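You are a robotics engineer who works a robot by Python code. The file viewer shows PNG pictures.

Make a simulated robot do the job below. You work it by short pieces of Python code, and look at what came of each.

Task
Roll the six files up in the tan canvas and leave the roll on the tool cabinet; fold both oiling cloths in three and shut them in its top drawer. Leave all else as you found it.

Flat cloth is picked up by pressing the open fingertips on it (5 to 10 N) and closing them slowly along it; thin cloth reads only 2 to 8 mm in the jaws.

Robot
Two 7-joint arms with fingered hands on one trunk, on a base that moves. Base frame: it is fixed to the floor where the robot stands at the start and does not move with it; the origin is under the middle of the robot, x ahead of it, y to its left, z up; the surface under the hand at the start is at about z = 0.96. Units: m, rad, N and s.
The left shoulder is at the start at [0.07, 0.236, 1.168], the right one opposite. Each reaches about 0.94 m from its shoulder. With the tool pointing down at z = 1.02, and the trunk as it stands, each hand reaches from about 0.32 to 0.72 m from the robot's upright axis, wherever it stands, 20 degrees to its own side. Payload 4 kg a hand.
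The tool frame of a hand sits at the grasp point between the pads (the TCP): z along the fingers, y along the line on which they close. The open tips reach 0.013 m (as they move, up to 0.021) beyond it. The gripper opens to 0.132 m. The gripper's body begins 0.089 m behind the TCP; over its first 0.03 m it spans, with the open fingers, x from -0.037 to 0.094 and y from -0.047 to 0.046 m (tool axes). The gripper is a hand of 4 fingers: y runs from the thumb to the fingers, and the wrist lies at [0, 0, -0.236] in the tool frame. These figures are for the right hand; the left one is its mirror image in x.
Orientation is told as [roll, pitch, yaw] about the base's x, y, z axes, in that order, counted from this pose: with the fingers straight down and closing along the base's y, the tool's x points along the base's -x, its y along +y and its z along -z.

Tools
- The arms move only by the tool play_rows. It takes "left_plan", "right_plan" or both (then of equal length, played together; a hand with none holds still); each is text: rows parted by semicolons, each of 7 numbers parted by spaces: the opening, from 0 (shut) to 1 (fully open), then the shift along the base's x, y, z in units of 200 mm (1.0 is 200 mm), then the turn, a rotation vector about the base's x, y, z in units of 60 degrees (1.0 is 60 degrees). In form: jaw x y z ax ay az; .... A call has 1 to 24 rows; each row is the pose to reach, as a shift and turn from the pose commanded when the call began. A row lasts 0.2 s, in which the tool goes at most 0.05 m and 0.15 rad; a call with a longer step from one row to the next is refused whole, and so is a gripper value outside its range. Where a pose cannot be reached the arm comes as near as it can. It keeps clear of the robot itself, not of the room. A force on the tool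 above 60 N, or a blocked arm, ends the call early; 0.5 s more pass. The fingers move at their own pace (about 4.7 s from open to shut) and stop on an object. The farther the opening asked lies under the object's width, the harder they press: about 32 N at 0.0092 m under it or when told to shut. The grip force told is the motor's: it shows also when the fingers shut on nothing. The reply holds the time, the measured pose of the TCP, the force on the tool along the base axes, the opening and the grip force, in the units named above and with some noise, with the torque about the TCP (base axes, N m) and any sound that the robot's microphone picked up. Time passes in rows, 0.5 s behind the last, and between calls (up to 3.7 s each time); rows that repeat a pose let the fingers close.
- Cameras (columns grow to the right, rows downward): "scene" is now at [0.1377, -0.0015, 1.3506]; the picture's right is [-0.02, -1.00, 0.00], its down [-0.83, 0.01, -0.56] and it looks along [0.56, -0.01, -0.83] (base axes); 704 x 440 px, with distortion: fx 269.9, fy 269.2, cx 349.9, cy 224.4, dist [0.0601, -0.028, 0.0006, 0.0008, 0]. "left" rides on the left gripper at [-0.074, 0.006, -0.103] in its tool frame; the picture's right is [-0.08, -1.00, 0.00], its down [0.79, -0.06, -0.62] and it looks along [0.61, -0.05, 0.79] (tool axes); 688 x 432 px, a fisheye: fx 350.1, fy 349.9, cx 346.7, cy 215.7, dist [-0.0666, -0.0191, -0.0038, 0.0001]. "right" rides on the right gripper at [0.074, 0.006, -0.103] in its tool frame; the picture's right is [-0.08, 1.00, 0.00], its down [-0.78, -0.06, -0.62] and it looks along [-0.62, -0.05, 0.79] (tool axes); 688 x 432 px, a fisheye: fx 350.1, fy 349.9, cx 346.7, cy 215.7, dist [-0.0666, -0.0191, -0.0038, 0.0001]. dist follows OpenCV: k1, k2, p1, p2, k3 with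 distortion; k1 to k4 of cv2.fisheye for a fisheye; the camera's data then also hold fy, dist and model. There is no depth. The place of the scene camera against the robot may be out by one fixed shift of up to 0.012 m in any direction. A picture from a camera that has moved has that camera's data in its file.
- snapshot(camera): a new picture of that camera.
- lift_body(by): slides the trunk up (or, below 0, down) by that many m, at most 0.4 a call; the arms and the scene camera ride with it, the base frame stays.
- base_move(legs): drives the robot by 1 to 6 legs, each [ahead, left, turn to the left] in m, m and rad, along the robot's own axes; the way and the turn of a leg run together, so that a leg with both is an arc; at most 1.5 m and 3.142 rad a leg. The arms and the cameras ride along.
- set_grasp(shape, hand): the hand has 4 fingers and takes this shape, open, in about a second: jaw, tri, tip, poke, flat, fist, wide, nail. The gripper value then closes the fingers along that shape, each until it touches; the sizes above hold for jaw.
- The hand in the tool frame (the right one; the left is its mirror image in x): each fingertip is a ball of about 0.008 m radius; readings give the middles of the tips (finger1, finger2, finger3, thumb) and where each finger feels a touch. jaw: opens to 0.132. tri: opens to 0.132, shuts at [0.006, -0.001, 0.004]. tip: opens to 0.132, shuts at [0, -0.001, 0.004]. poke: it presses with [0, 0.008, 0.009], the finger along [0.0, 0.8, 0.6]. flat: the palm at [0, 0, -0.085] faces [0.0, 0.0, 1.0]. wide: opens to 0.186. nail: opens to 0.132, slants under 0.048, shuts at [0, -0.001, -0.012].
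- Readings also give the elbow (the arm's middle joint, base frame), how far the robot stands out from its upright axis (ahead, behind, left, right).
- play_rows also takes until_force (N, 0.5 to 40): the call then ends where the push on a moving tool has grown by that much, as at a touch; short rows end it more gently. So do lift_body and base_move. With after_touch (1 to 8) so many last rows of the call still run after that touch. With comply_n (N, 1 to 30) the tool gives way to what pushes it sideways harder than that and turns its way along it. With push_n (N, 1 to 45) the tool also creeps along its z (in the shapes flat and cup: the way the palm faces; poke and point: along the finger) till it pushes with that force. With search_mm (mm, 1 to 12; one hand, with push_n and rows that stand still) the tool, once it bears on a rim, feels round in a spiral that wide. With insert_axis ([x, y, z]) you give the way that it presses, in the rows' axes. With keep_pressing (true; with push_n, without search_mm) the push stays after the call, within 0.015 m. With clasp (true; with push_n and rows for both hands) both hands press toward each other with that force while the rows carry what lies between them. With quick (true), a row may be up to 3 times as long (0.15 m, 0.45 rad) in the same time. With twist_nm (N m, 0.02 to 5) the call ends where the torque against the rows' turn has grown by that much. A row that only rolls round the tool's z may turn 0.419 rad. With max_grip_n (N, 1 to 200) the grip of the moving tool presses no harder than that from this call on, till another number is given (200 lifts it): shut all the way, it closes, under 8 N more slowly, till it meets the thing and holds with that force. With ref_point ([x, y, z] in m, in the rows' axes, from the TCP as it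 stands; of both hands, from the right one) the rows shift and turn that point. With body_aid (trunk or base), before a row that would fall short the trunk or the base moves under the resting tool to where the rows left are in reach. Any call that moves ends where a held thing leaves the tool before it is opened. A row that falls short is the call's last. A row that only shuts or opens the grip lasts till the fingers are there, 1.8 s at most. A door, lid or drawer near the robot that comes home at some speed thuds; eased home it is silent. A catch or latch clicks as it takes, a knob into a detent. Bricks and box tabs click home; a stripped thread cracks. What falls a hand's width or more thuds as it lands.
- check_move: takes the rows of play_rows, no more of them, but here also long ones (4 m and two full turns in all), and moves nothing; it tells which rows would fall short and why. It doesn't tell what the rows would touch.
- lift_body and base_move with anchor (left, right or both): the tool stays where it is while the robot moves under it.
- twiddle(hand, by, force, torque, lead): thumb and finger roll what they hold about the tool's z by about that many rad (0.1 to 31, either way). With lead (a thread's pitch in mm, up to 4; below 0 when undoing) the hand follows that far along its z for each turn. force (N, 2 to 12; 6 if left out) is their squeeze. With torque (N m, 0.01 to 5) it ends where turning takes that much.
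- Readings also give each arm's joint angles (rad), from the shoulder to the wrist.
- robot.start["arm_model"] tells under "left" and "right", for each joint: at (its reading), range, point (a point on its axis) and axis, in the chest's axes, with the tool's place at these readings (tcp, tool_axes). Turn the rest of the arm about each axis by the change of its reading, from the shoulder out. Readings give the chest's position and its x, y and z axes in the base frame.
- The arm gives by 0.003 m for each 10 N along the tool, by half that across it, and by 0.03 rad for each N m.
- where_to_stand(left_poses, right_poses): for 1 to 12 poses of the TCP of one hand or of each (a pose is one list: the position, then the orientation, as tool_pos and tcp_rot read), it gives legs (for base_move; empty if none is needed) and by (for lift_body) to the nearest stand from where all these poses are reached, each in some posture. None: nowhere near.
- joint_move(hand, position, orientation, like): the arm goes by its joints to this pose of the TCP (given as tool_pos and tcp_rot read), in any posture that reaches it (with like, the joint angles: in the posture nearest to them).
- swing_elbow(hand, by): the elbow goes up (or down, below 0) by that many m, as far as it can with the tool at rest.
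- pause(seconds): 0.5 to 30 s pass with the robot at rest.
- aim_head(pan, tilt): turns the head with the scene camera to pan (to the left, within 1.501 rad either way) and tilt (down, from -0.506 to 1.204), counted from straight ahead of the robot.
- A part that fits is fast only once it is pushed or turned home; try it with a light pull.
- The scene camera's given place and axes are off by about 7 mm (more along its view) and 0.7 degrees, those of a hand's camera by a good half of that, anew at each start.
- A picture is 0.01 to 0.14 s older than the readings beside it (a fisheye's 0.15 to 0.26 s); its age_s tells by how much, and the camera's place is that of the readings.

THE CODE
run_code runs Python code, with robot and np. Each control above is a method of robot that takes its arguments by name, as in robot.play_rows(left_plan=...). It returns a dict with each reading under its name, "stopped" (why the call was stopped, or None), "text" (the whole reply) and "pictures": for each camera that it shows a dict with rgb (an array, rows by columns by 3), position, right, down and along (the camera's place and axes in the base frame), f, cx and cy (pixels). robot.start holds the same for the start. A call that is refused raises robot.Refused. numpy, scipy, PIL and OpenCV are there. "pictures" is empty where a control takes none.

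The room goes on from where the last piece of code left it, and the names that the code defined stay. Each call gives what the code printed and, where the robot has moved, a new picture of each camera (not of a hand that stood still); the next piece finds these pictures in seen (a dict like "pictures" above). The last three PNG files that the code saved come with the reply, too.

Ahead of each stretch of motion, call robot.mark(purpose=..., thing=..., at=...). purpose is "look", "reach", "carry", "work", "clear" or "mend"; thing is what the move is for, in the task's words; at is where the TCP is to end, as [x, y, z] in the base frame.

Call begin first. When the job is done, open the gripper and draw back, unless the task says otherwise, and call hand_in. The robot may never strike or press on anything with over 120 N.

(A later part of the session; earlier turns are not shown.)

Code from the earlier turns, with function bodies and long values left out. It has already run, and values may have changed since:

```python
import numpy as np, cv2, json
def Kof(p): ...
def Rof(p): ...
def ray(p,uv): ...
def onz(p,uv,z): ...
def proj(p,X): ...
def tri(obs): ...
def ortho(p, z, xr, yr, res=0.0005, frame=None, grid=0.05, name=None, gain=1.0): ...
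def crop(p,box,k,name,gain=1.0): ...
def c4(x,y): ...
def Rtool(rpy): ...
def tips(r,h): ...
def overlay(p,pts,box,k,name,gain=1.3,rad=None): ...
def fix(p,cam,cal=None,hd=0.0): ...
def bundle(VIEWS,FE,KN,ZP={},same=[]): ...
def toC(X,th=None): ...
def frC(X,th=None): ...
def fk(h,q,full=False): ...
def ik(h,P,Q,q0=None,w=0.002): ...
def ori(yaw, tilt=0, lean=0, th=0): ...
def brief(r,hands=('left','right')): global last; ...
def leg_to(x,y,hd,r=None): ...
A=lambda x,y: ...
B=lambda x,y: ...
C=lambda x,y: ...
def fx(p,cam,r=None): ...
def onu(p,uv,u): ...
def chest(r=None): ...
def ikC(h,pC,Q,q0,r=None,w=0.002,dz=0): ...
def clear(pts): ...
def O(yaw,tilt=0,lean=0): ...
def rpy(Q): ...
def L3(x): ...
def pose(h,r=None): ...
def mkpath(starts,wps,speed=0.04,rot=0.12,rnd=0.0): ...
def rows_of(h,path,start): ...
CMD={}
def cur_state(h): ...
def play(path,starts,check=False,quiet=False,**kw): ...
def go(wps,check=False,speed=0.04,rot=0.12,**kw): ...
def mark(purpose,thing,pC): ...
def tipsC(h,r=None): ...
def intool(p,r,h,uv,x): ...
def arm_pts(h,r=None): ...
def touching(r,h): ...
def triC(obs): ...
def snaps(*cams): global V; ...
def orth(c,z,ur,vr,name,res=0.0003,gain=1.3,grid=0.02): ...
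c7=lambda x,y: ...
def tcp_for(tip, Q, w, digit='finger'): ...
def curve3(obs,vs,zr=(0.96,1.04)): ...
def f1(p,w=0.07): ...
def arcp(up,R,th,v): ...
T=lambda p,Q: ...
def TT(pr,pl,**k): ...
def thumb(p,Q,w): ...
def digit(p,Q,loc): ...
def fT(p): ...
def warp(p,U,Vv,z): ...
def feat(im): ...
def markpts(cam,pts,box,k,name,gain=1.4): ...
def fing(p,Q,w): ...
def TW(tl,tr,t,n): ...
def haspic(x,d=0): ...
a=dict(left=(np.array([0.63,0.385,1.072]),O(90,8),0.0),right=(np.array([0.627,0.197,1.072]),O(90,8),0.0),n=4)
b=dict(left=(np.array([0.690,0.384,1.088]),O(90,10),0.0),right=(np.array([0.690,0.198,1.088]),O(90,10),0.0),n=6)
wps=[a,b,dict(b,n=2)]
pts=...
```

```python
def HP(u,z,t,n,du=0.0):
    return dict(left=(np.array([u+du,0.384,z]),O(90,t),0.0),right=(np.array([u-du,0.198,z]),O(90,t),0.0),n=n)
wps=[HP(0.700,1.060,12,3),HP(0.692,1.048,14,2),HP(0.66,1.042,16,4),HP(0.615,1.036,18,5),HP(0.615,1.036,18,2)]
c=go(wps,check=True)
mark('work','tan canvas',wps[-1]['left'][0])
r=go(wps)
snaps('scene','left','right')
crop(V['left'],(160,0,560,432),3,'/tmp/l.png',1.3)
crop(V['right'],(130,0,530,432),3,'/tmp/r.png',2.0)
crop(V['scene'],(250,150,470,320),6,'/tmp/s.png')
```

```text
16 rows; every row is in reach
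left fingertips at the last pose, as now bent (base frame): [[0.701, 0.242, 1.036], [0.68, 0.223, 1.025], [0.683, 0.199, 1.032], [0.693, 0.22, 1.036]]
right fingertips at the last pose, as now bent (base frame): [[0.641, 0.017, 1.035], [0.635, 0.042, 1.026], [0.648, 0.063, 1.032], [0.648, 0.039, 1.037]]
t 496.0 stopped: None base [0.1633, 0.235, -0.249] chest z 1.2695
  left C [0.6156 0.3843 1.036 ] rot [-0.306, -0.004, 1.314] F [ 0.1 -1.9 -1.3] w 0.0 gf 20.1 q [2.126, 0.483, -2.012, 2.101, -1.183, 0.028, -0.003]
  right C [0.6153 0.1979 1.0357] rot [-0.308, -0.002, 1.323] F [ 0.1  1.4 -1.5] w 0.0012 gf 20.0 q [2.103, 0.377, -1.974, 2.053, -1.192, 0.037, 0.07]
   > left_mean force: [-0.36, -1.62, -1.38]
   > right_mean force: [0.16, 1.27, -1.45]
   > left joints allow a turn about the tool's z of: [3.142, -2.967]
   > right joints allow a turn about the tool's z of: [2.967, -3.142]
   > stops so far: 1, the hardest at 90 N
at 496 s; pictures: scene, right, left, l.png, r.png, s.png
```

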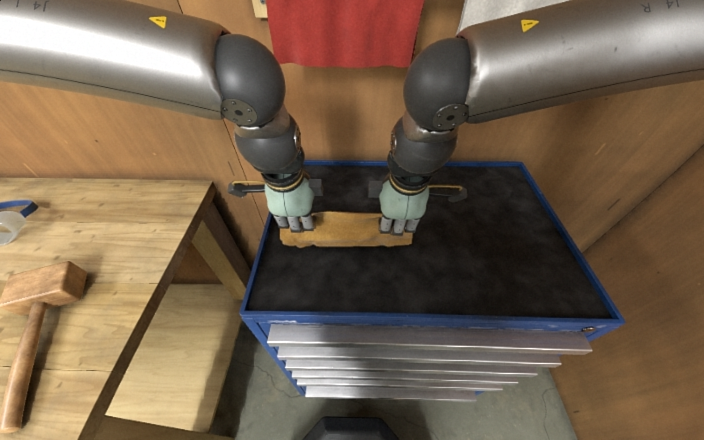

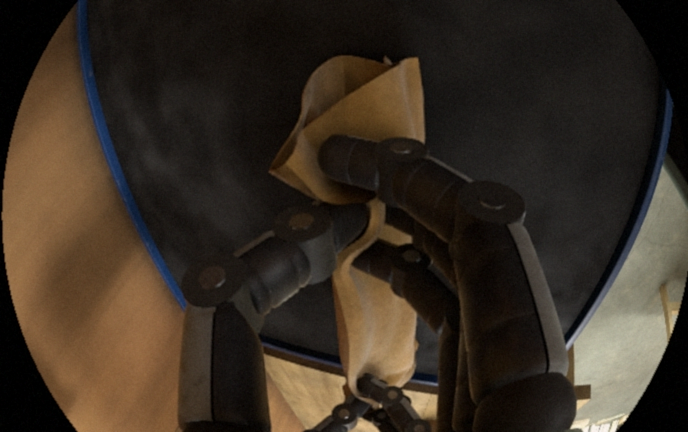

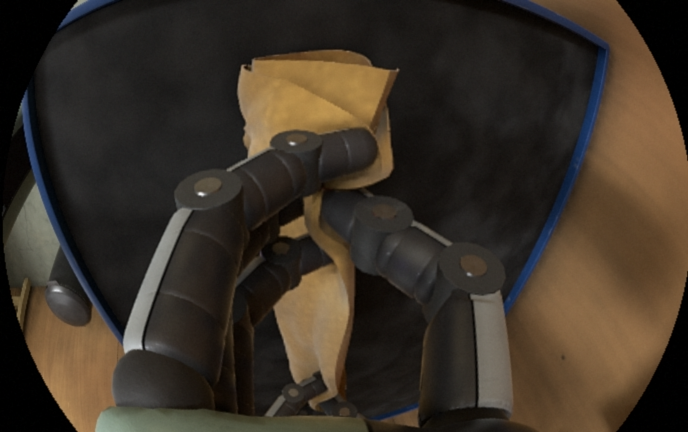

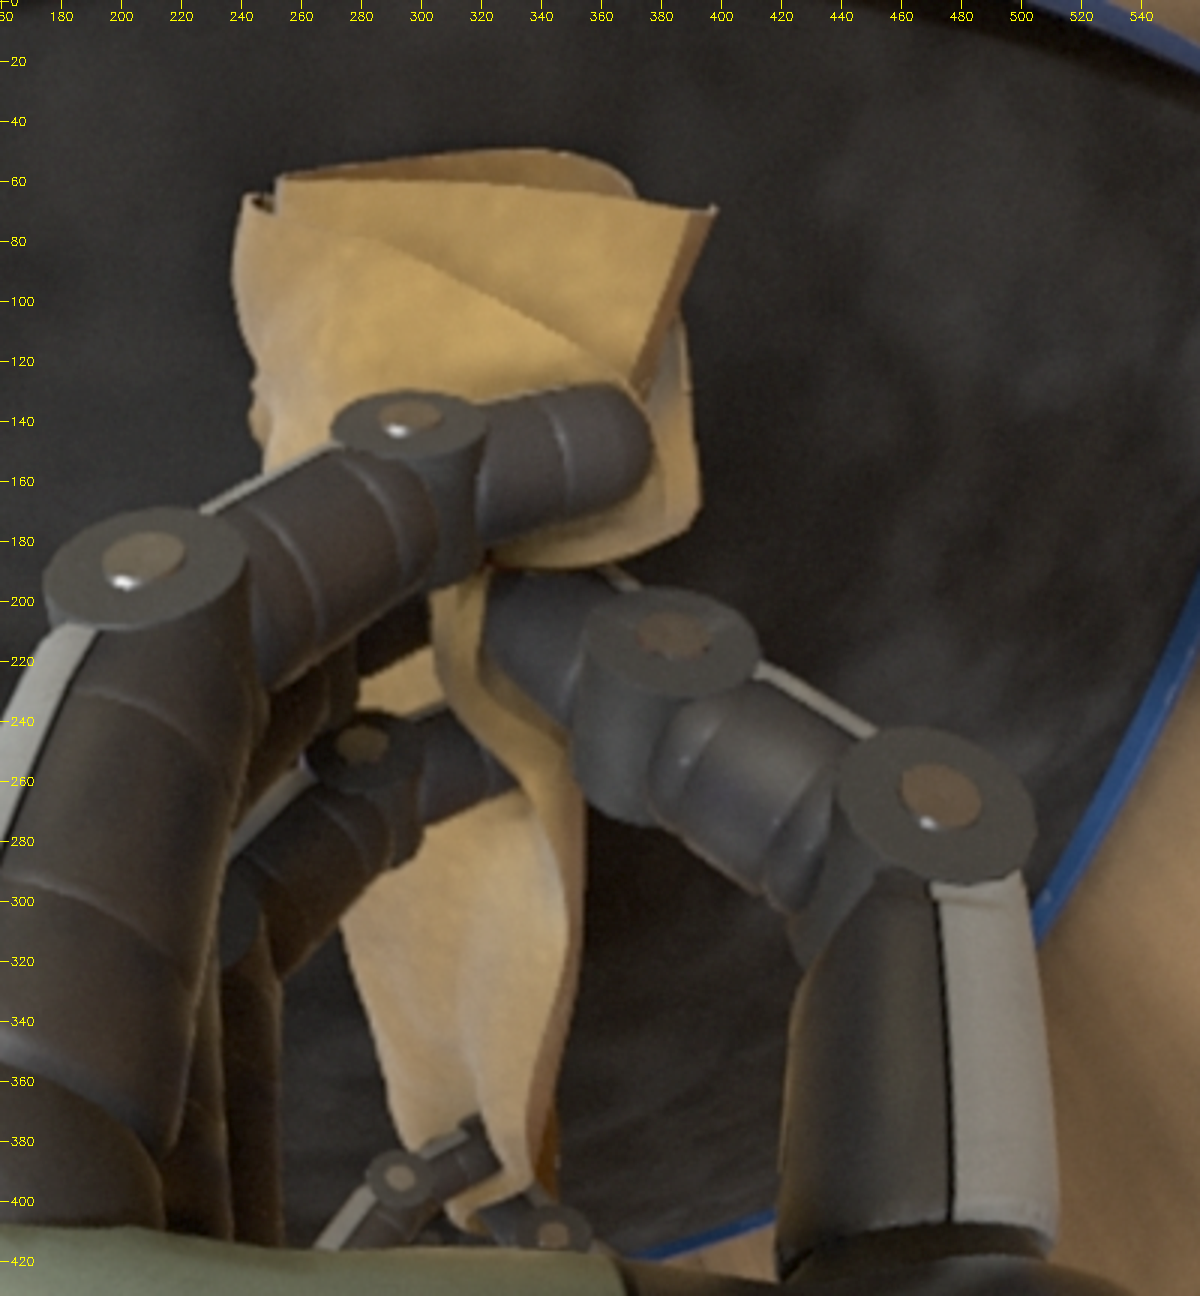

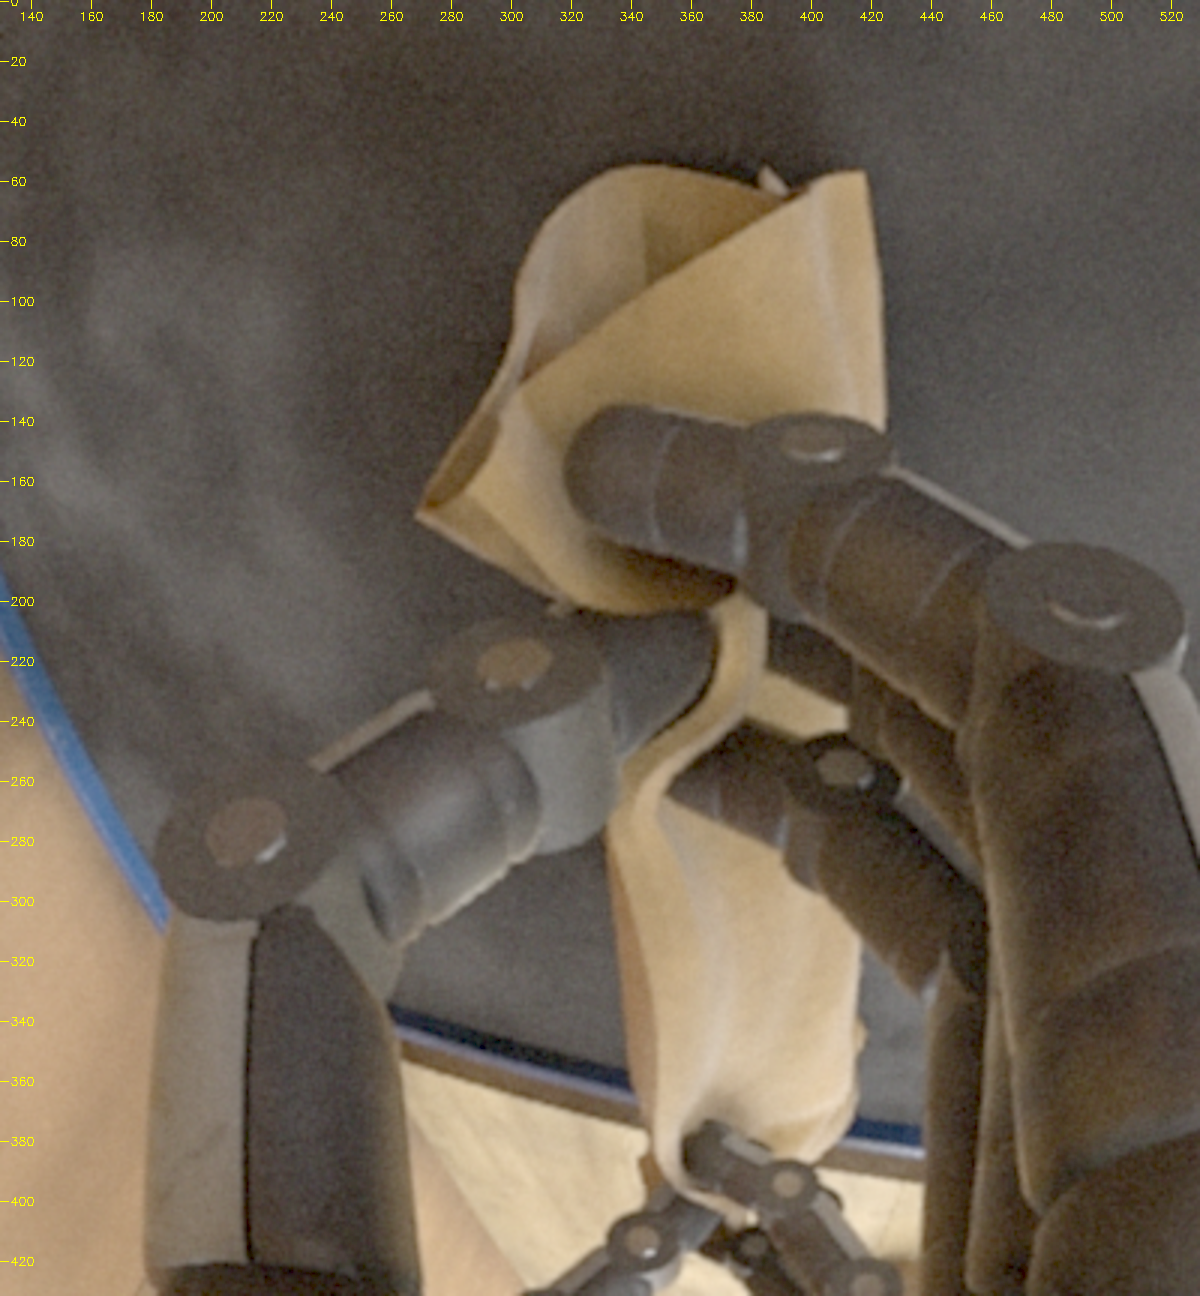

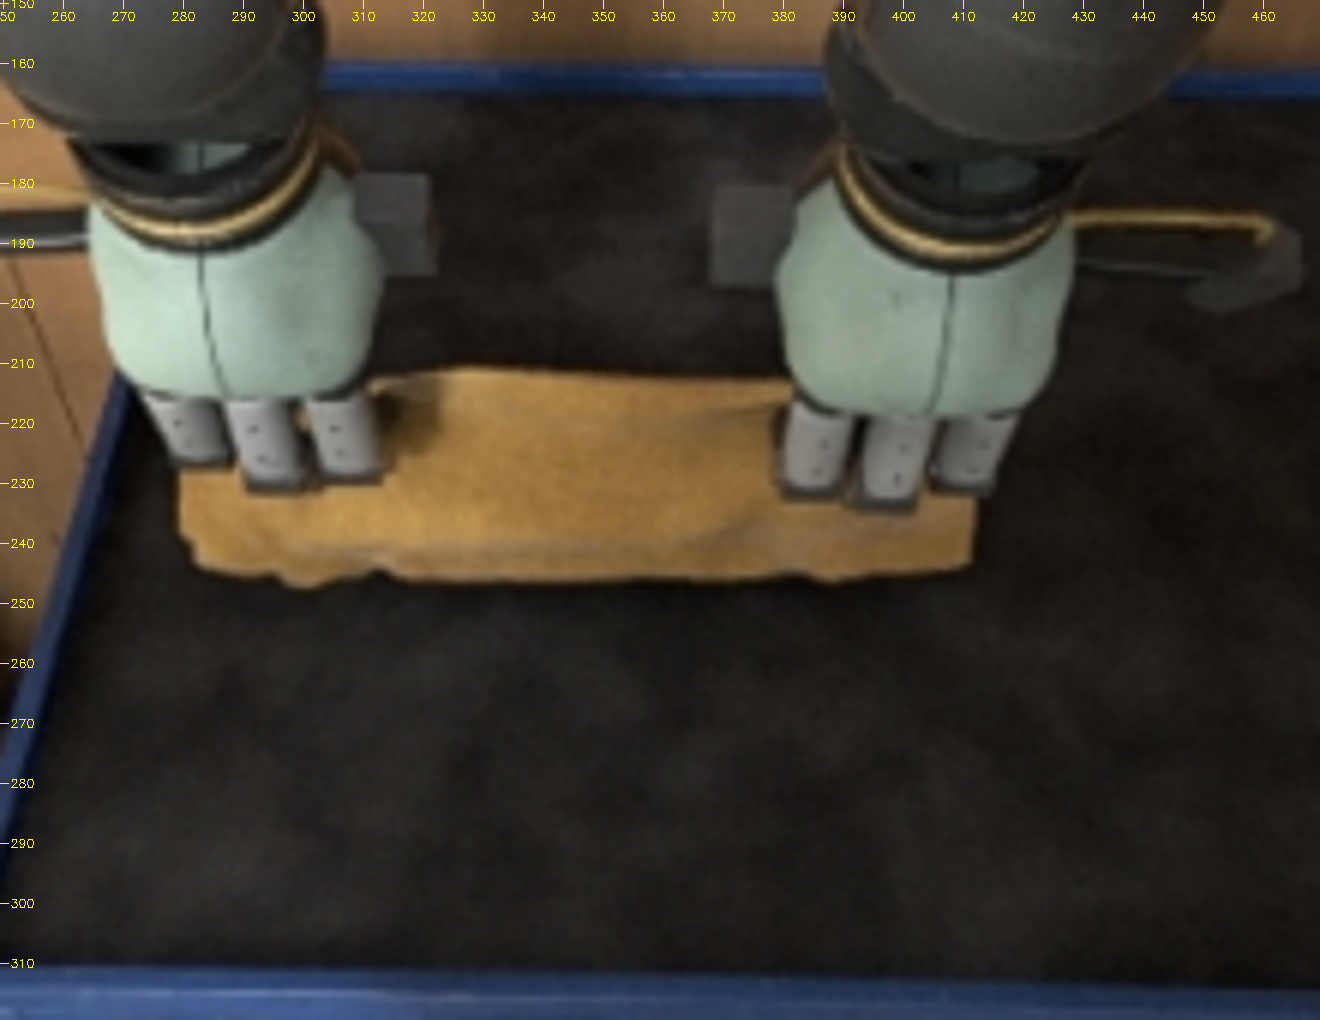

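```python
wps=[HP(0.590,1.028,20,3),HP(0.565,1.016,22,3),HP(0.545,1.000,24,3),HP(0.545,1.000,24,2)]
c=go(wps,check=True)
mark('work','tan canvas',wps[-1]['left'][0])
r=go(wps)
snaps('scene','left','right')
crop(V['left'],(160,0,560,432),3,'/tmp/l.png',1.3)
crop(V['right'],(130,0,530,432),3,'/tmp/r.png',2.0)
crop(V['scene'],(250,150,470,320),6,'/tmp/s.png')
```

```text
11 rows; every row is in reach
left fingertips at the last pose, as now bent (base frame): [[0.633, 0.259, 1.001], [0.614, 0.24, 0.988], [0.615, 0.216, 0.995], [0.625, 0.237, 1.001]]
right fingertips at the last pose, as now bent (base frame): [[0.574, 0.034, 1.0], [0.568, 0.059, 0.989], [0.58, 0.08, 0.995], [0.58, 0.056, 1.001]]
t 498.5 stopped: None base [0.1633, 0.235, -0.249] chest z 1.2696
  left C [0.5439 0.3843 1.0004] rot [-0.41, -0.005, 1.318] F [ 0.2 -1.5  0.8] w 0.0 gf 20.2 q [2.103, 0.431, -2.04, 2.402, -1.204, -0.227, 0.326]
  right C [0.5446 0.1985 1.0009] rot [-0.417, 0.0, 1.32] F [0.2 1.7 0.4] w 0.0003 gf 20.0 q [2.082, 0.304, -1.993, 2.342, -1.22, -0.206, 0.415]
   > left_mean force: [-0.07, -1.5, 0.57]
   > right_mean force: [0.68, 1.7, 0.27]
   > left joints allow a turn about the tool's z of: [3.316, -2.618]
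   > right joints allow a turn about the tool's z of: [2.618, -3.491]
   > stops so far: 1, the hardest at 90 N
at 499 s; pictures: scene, right, left, l.png, r.png, s.png
```

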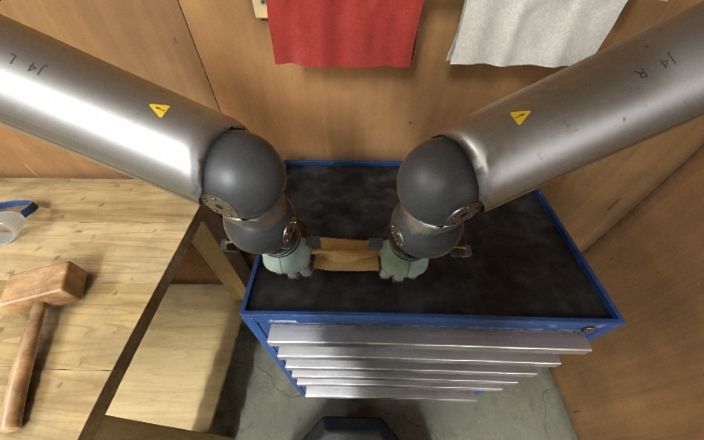

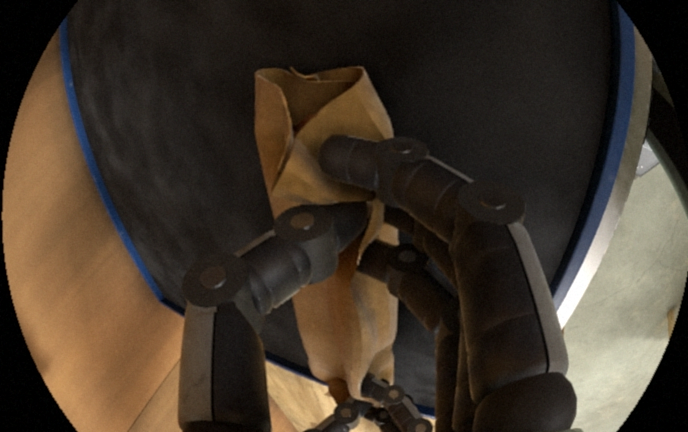

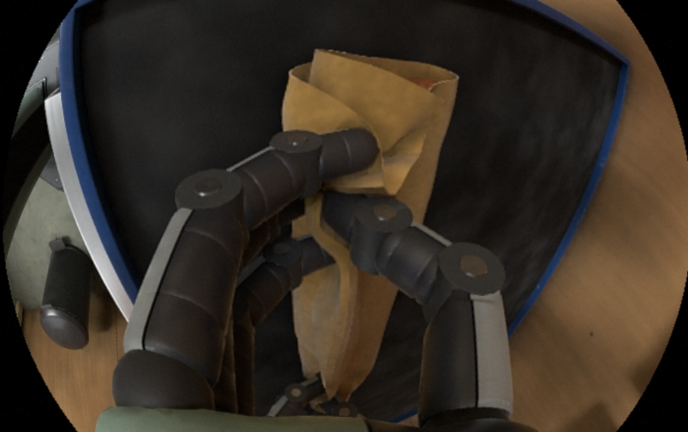

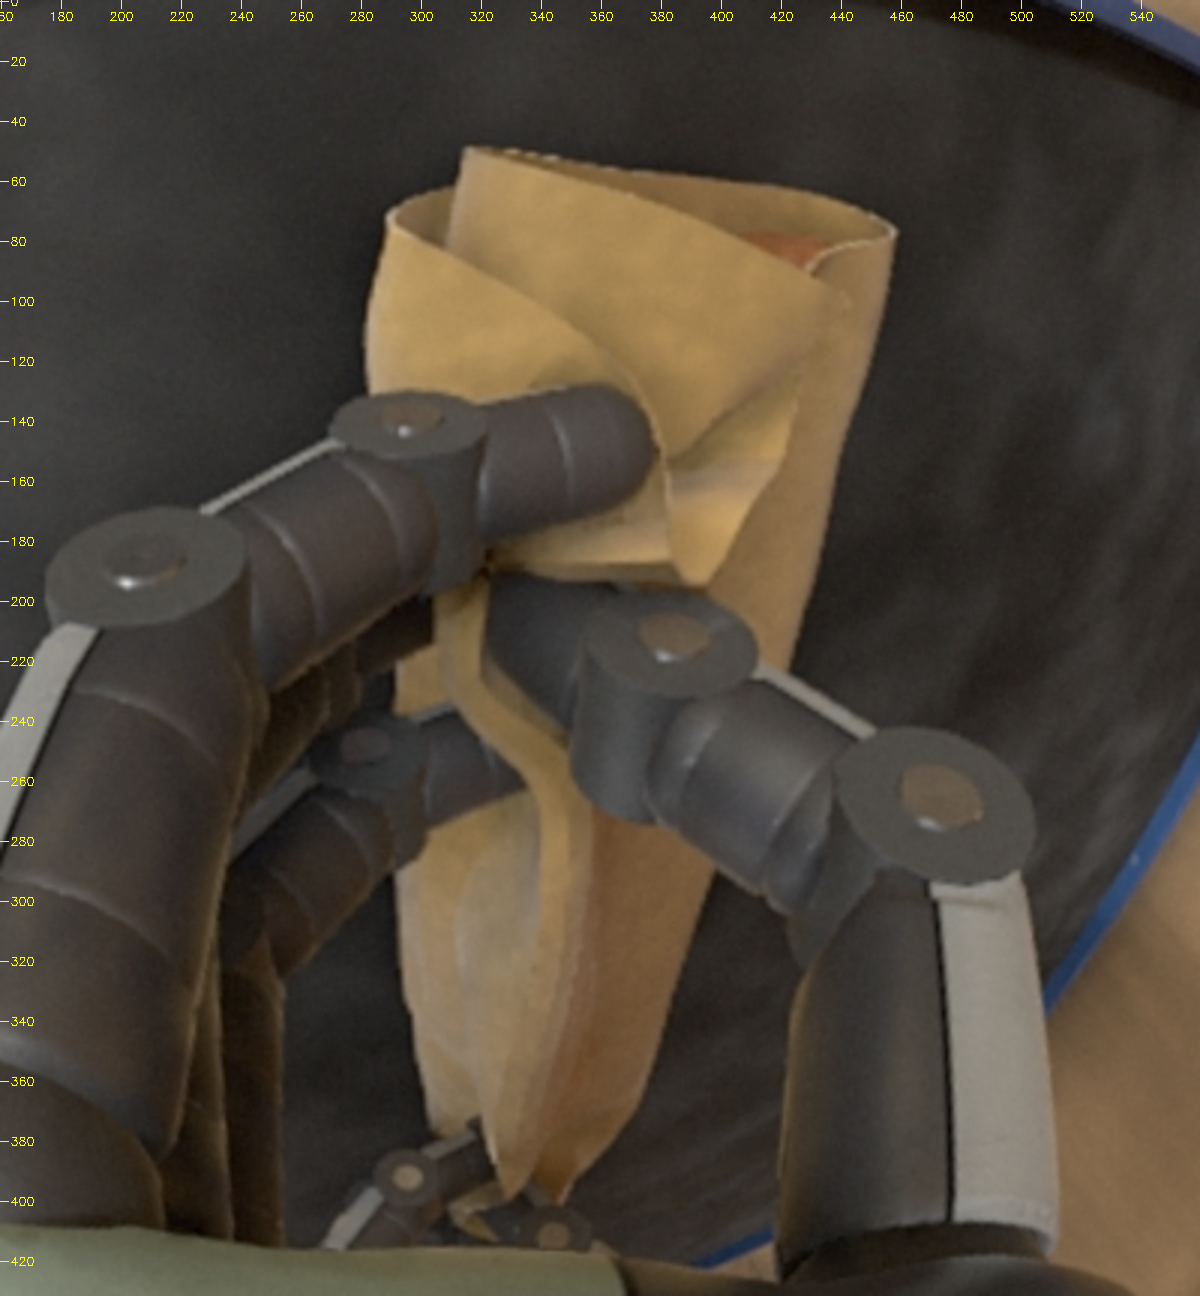

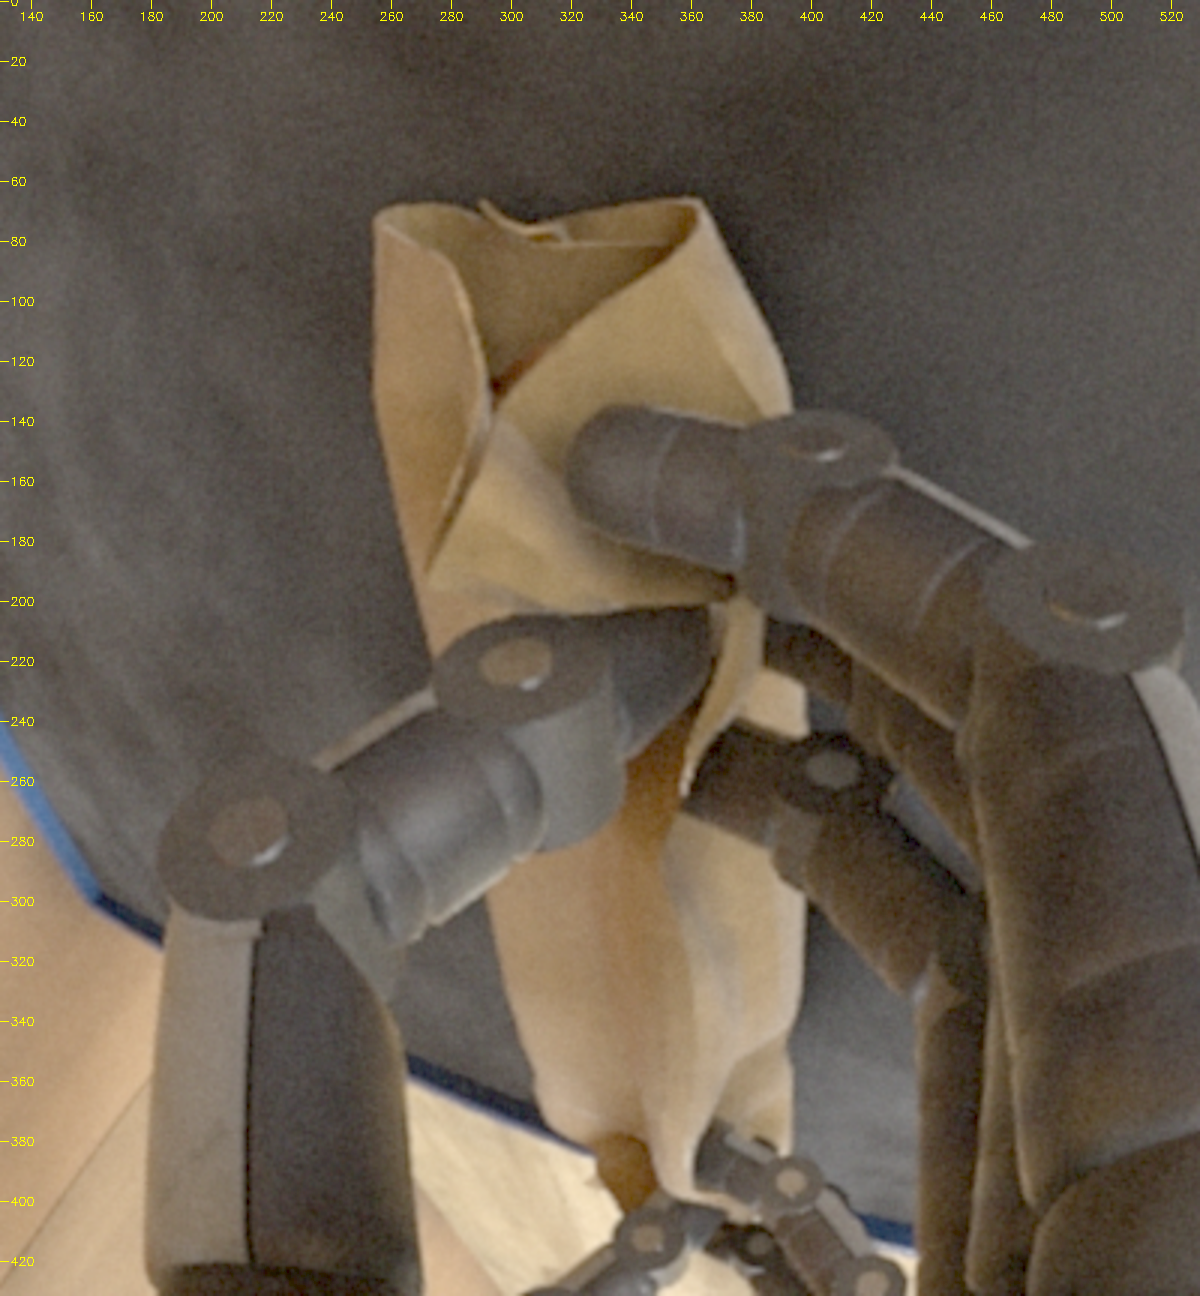

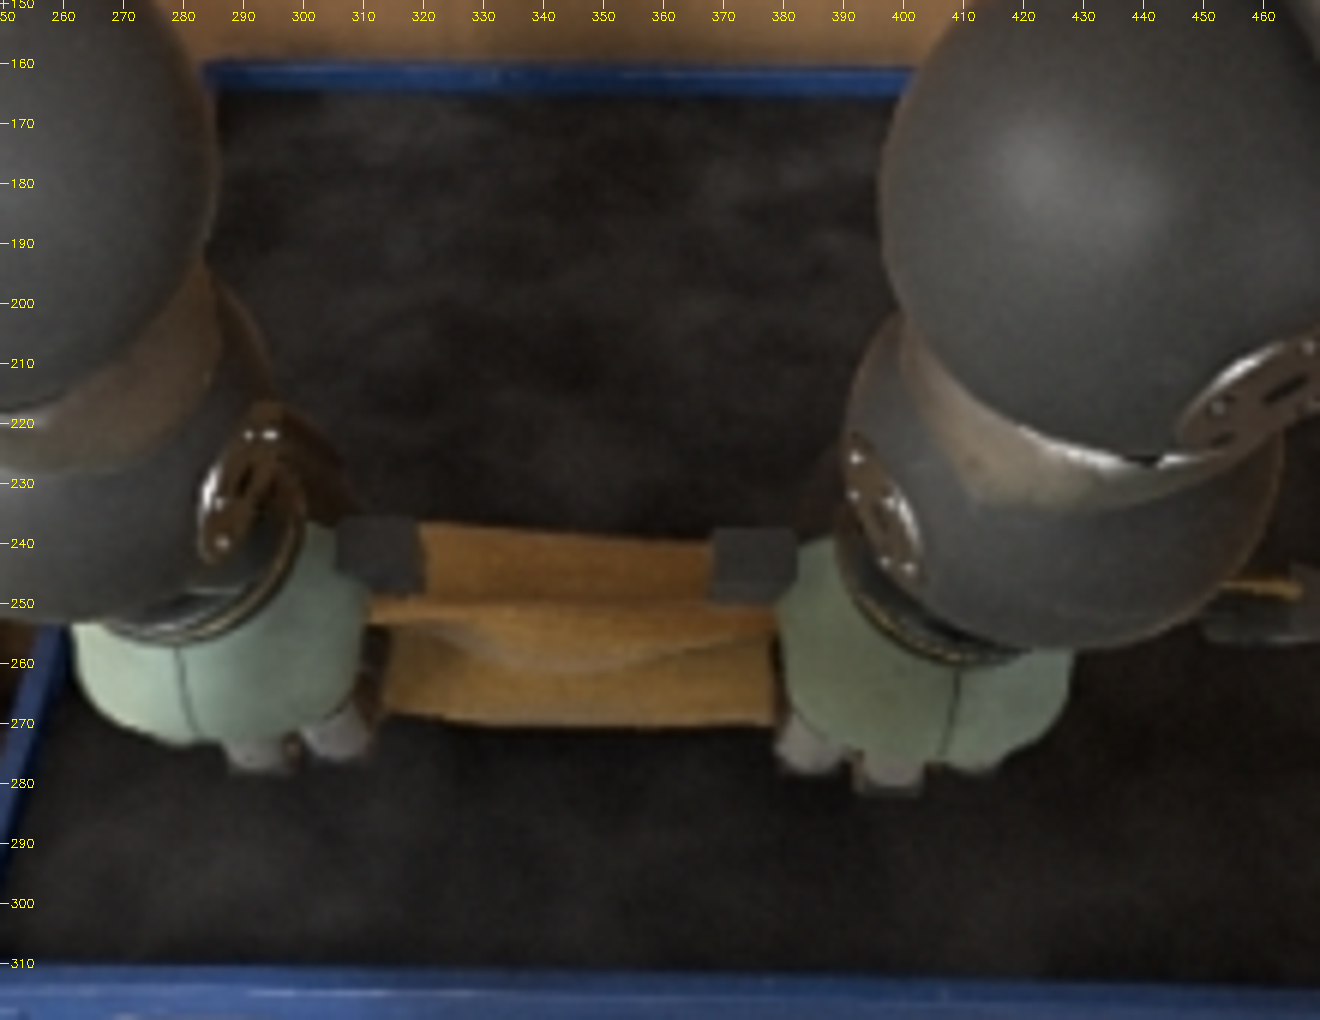

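```python
def FW(u,z,t,w,n):
    Q=O(90,t)
    return dict(left=(tcp_for(np.array([u,0.384,z]),Q,w,'finger'),Q,w),right=(tcp_for(np.array([u,0.198,z]),Q,w,'finger'),Q,w),n=n)
print(np.round(tipsC('left'),4))
wps=[FW(0.540,0.995,23,0.008,2),FW(0.542,0.997,22,0.022,3),FW(0.546,1.000,21,0.036,3),FW(0.560,1.003,20,0.04,2),FW(0.590,1.004,20,0.04,4),FW(0.598,1.03,20,0.04,2),FW(0.56,1.11,22,0.04,3)]
print([np.round(w['left'][0],3).tolist() for w in wps])
c=go(wps,check=True)
mark('clear','tan canvas',wps[-1]['left'][0])
r=go(wps)
snaps('scene','left','right')
crop(V['left'],(160,0,560,432),3,'/tmp/l.png',1.3)
crop(V['right'],(130,0,530,432),3,'/tmp/r.png',2.0)
crop(V['scene'],(250,150,470,320),6,'/tmp/s.png')
```

```text
[[0.5485 0.4068 1.0014]
 [0.534  0.3845 0.9892]
 [0.5419 0.362  0.9965]
 [0.5462 0.3846 1.0012]]
[[0.549, 0.384, 1.004], [0.558, 0.384, 1.009], [0.568, 0.384, 1.014], [0.585, 0.384, 1.017], [0.615, 0.384, 1.018], [0.623, 0.384, 1.044], [0.584, 0.384, 1.125]]
19 rows; every row is in reach
left fingertips at the last pose, as now bent (base frame): [[0.671, 0.249, 1.125], [0.651, 0.231, 1.113], [0.654, 0.206, 1.121], [0.663, 0.228, 1.126]]
right fingertips at the last pose, as now bent (base frame): [[0.611, 0.024, 1.125], [0.605, 0.05, 1.114], [0.62, 0.07, 1.121], [0.618, 0.047, 1.126]]
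t 503.6 stopped: None base [0.1633, 0.235, -0.249] chest z 1.2694
  left C [0.5828 0.384  1.1251] rot [-0.376, -0.002, 1.318] F [-0.   0.4  0.6] w 0.0394 gf 0.0 q [2.377, 0.511, -1.958, 2.236, -1.211, 0.19, 0.11]
  right C [0.5831 0.1978 1.1253] rot [-0.381, 0.0, 1.321] F [ 0.1 -0.2  0.3] w 0.0403 gf 0.2 q [2.347, 0.4, -1.913, 2.182, -1.216, 0.194, 0.183]
   > left joints allow a turn about the tool's z of: [3.142, -2.793]
   > right joints allow a turn about the tool's z of: [2.793, -3.316]
   > stops so far: 1, the hardest at 90 N
at 504 s; pictures: scene, right, left, l.png, r.png, s.png
```

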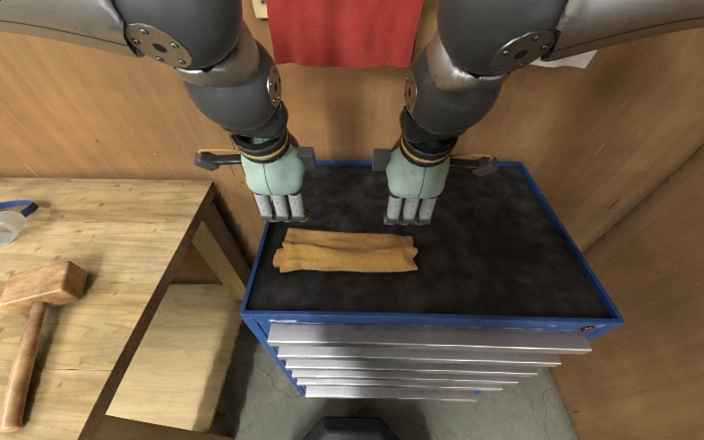

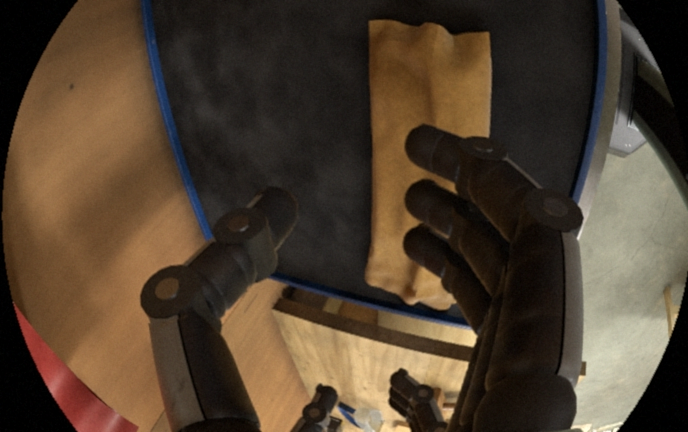

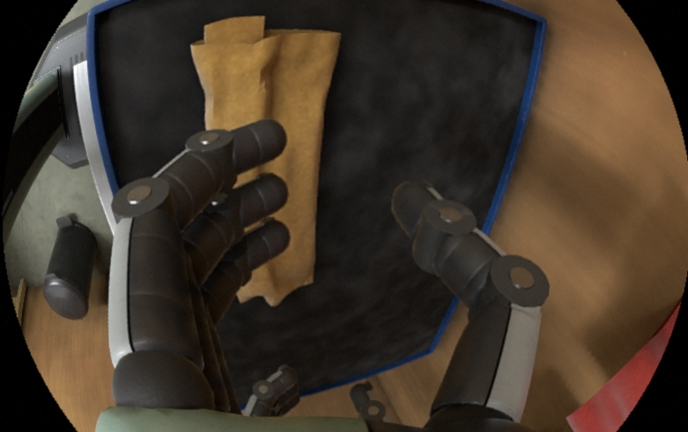

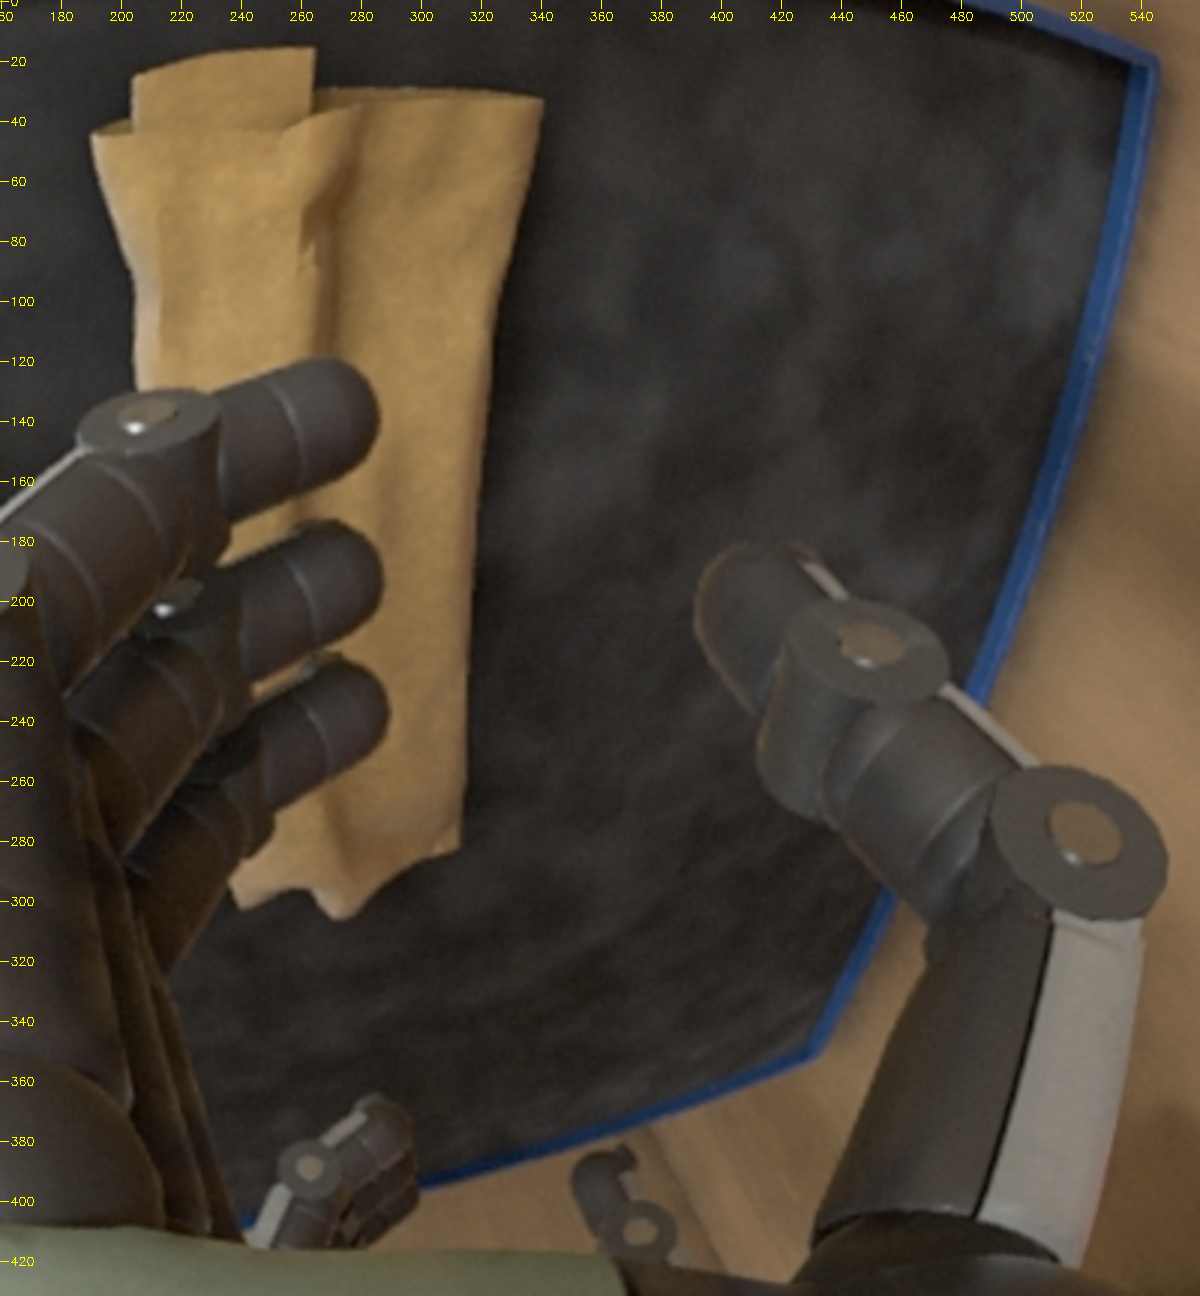

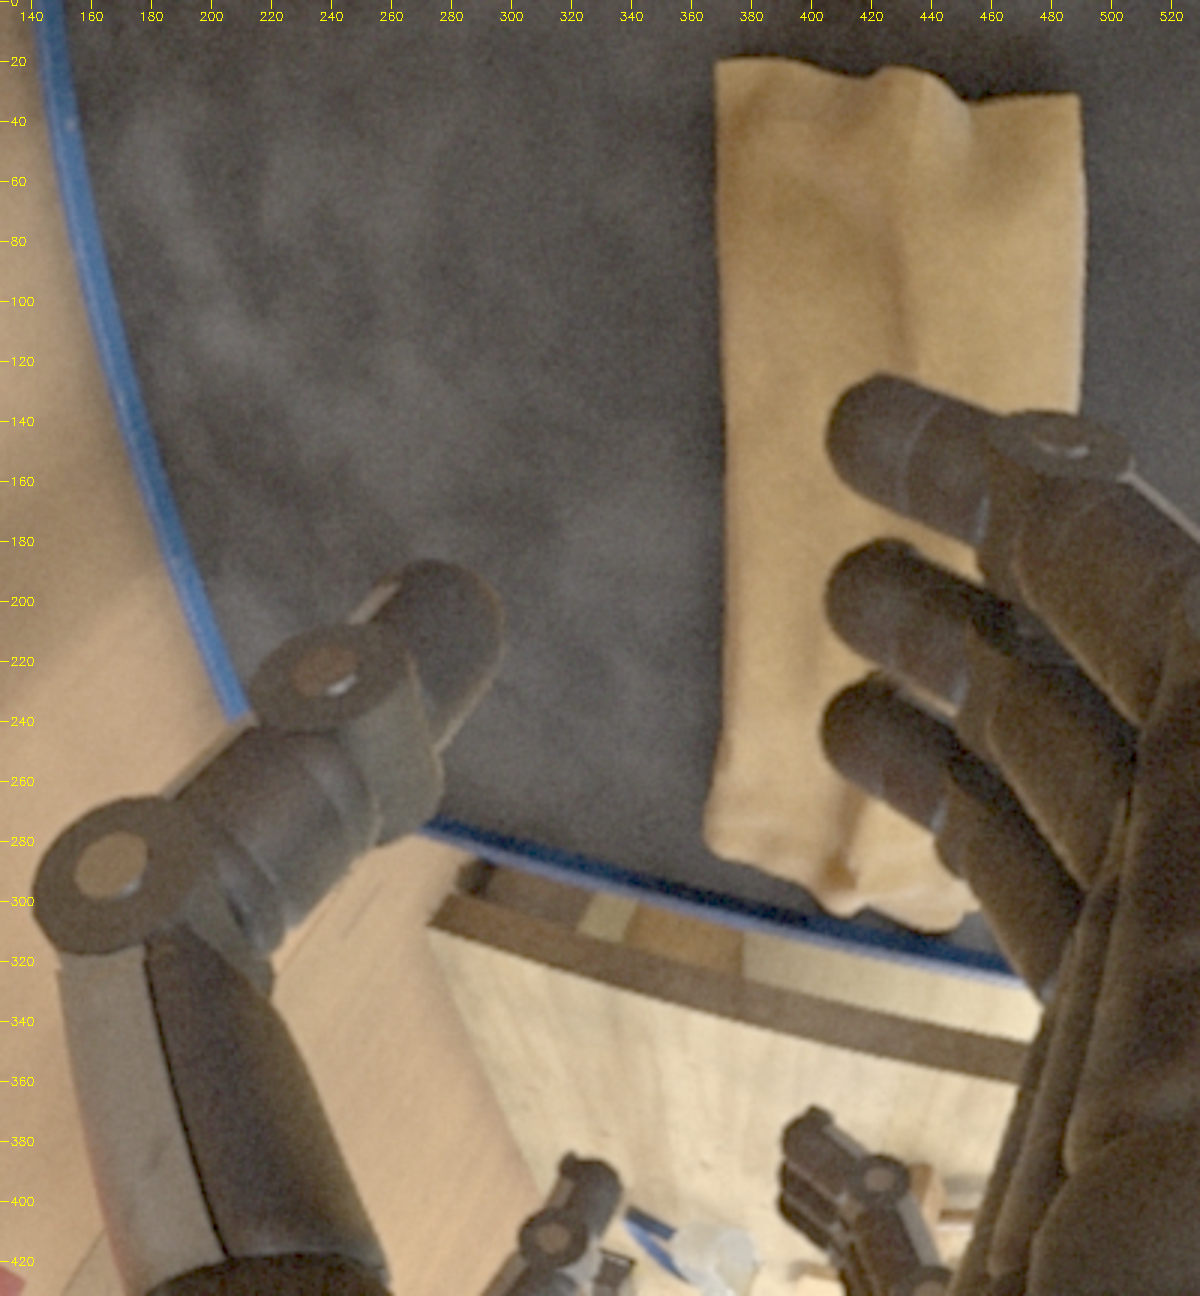

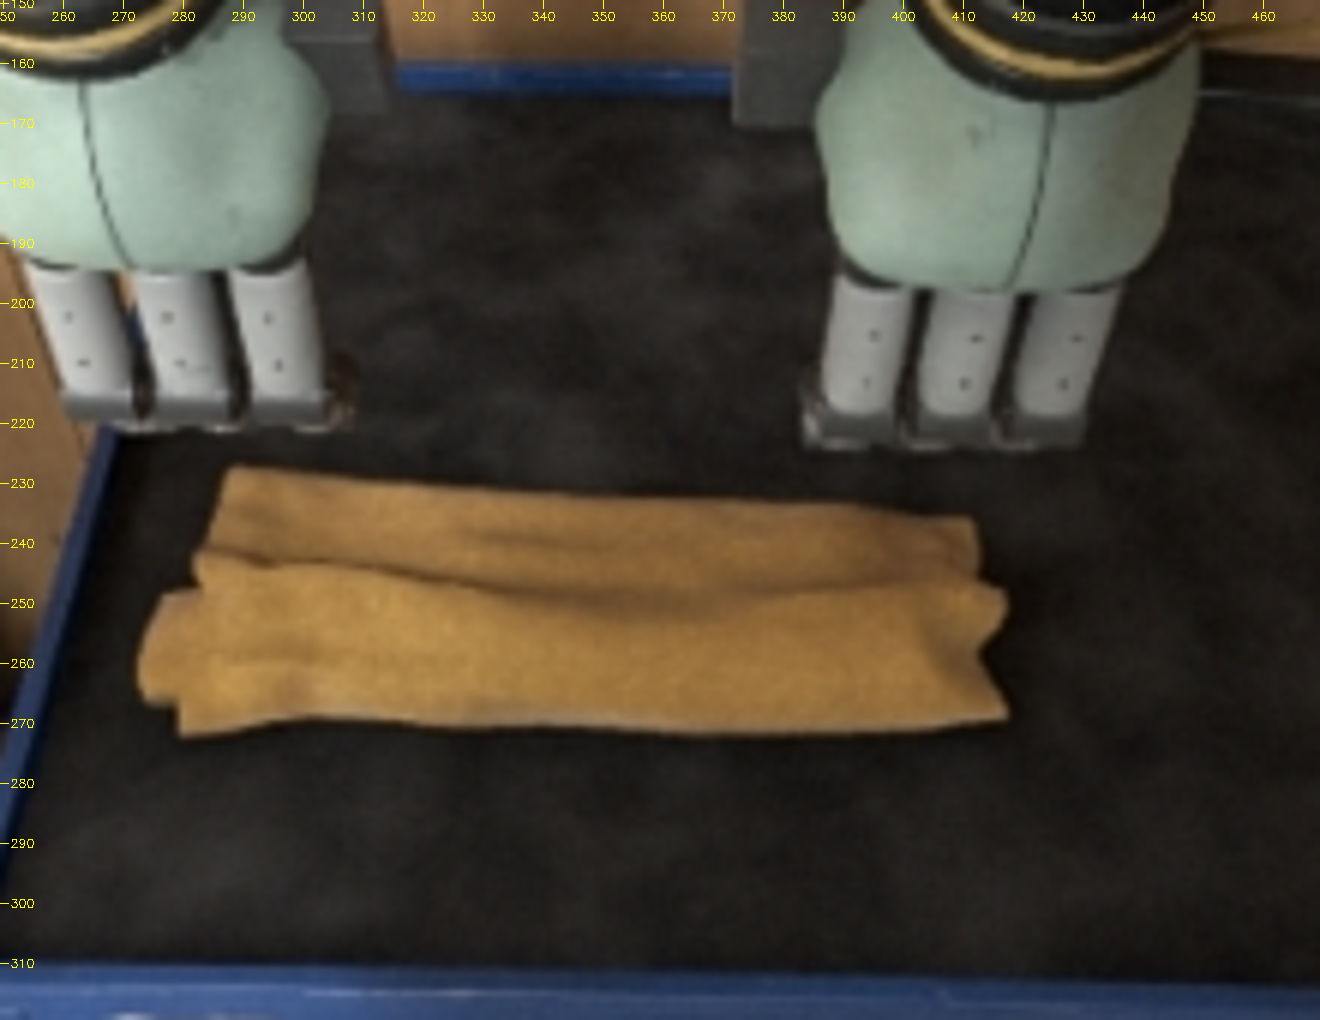

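```python
VB={k:V[k] for k in V}
orth('scene',0.972,(0.46,0.70),(0.10,0.50),'/tmp/o.png',0.0003,1.3)
orth('left',0.972,(0.48,0.68),(0.12,0.48),'/tmp/ol.png',0.0003,1.4)
orth('right',0.972,(0.48,0.68),(0.10,0.46),'/tmp/or.png',0.0003,2.0)
print('I corner',triC([(V['scene'],(277,248)),(V['left'],(264,15))]))
print('far L',triC([(V['scene'],(288,227.5)),(V['left'],(341,32))]))
print('near L',triC([(V['scene'],(279.5,272)),(V['left'],(190,44))]))
print('far R',triC([(V['scene'],(411.5,236)),(V['right'],(368,20))]))
print('near R',triC([(V['scene'],(417.5,269)),(V['right'],(489,31))]))
print('ridge R',triC([(V['scene'],(417,249)),(V['right'],(432,22))]))
```

```text
I corner (array([0.5794, 0.44  , 0.9755]), [0.0016, 0.0016])
far L (array([0.6372, 0.4257, 0.975 ]), [0.0009, 0.0009])
near L (array([0.5257, 0.4248, 0.9692]), [0.0005, 0.0005])
far R (array([0.6261, 0.1452, 0.9664]), [0.0003, 0.0003])
near R (array([0.5369, 0.1458, 0.9721]), [0.0002, 0.0002])
ridge R (array([0.5756, 0.1433, 0.9865]), [0.0005, 0.0005])
at 504 s; pictures: o.png, ol.png, or.png
```

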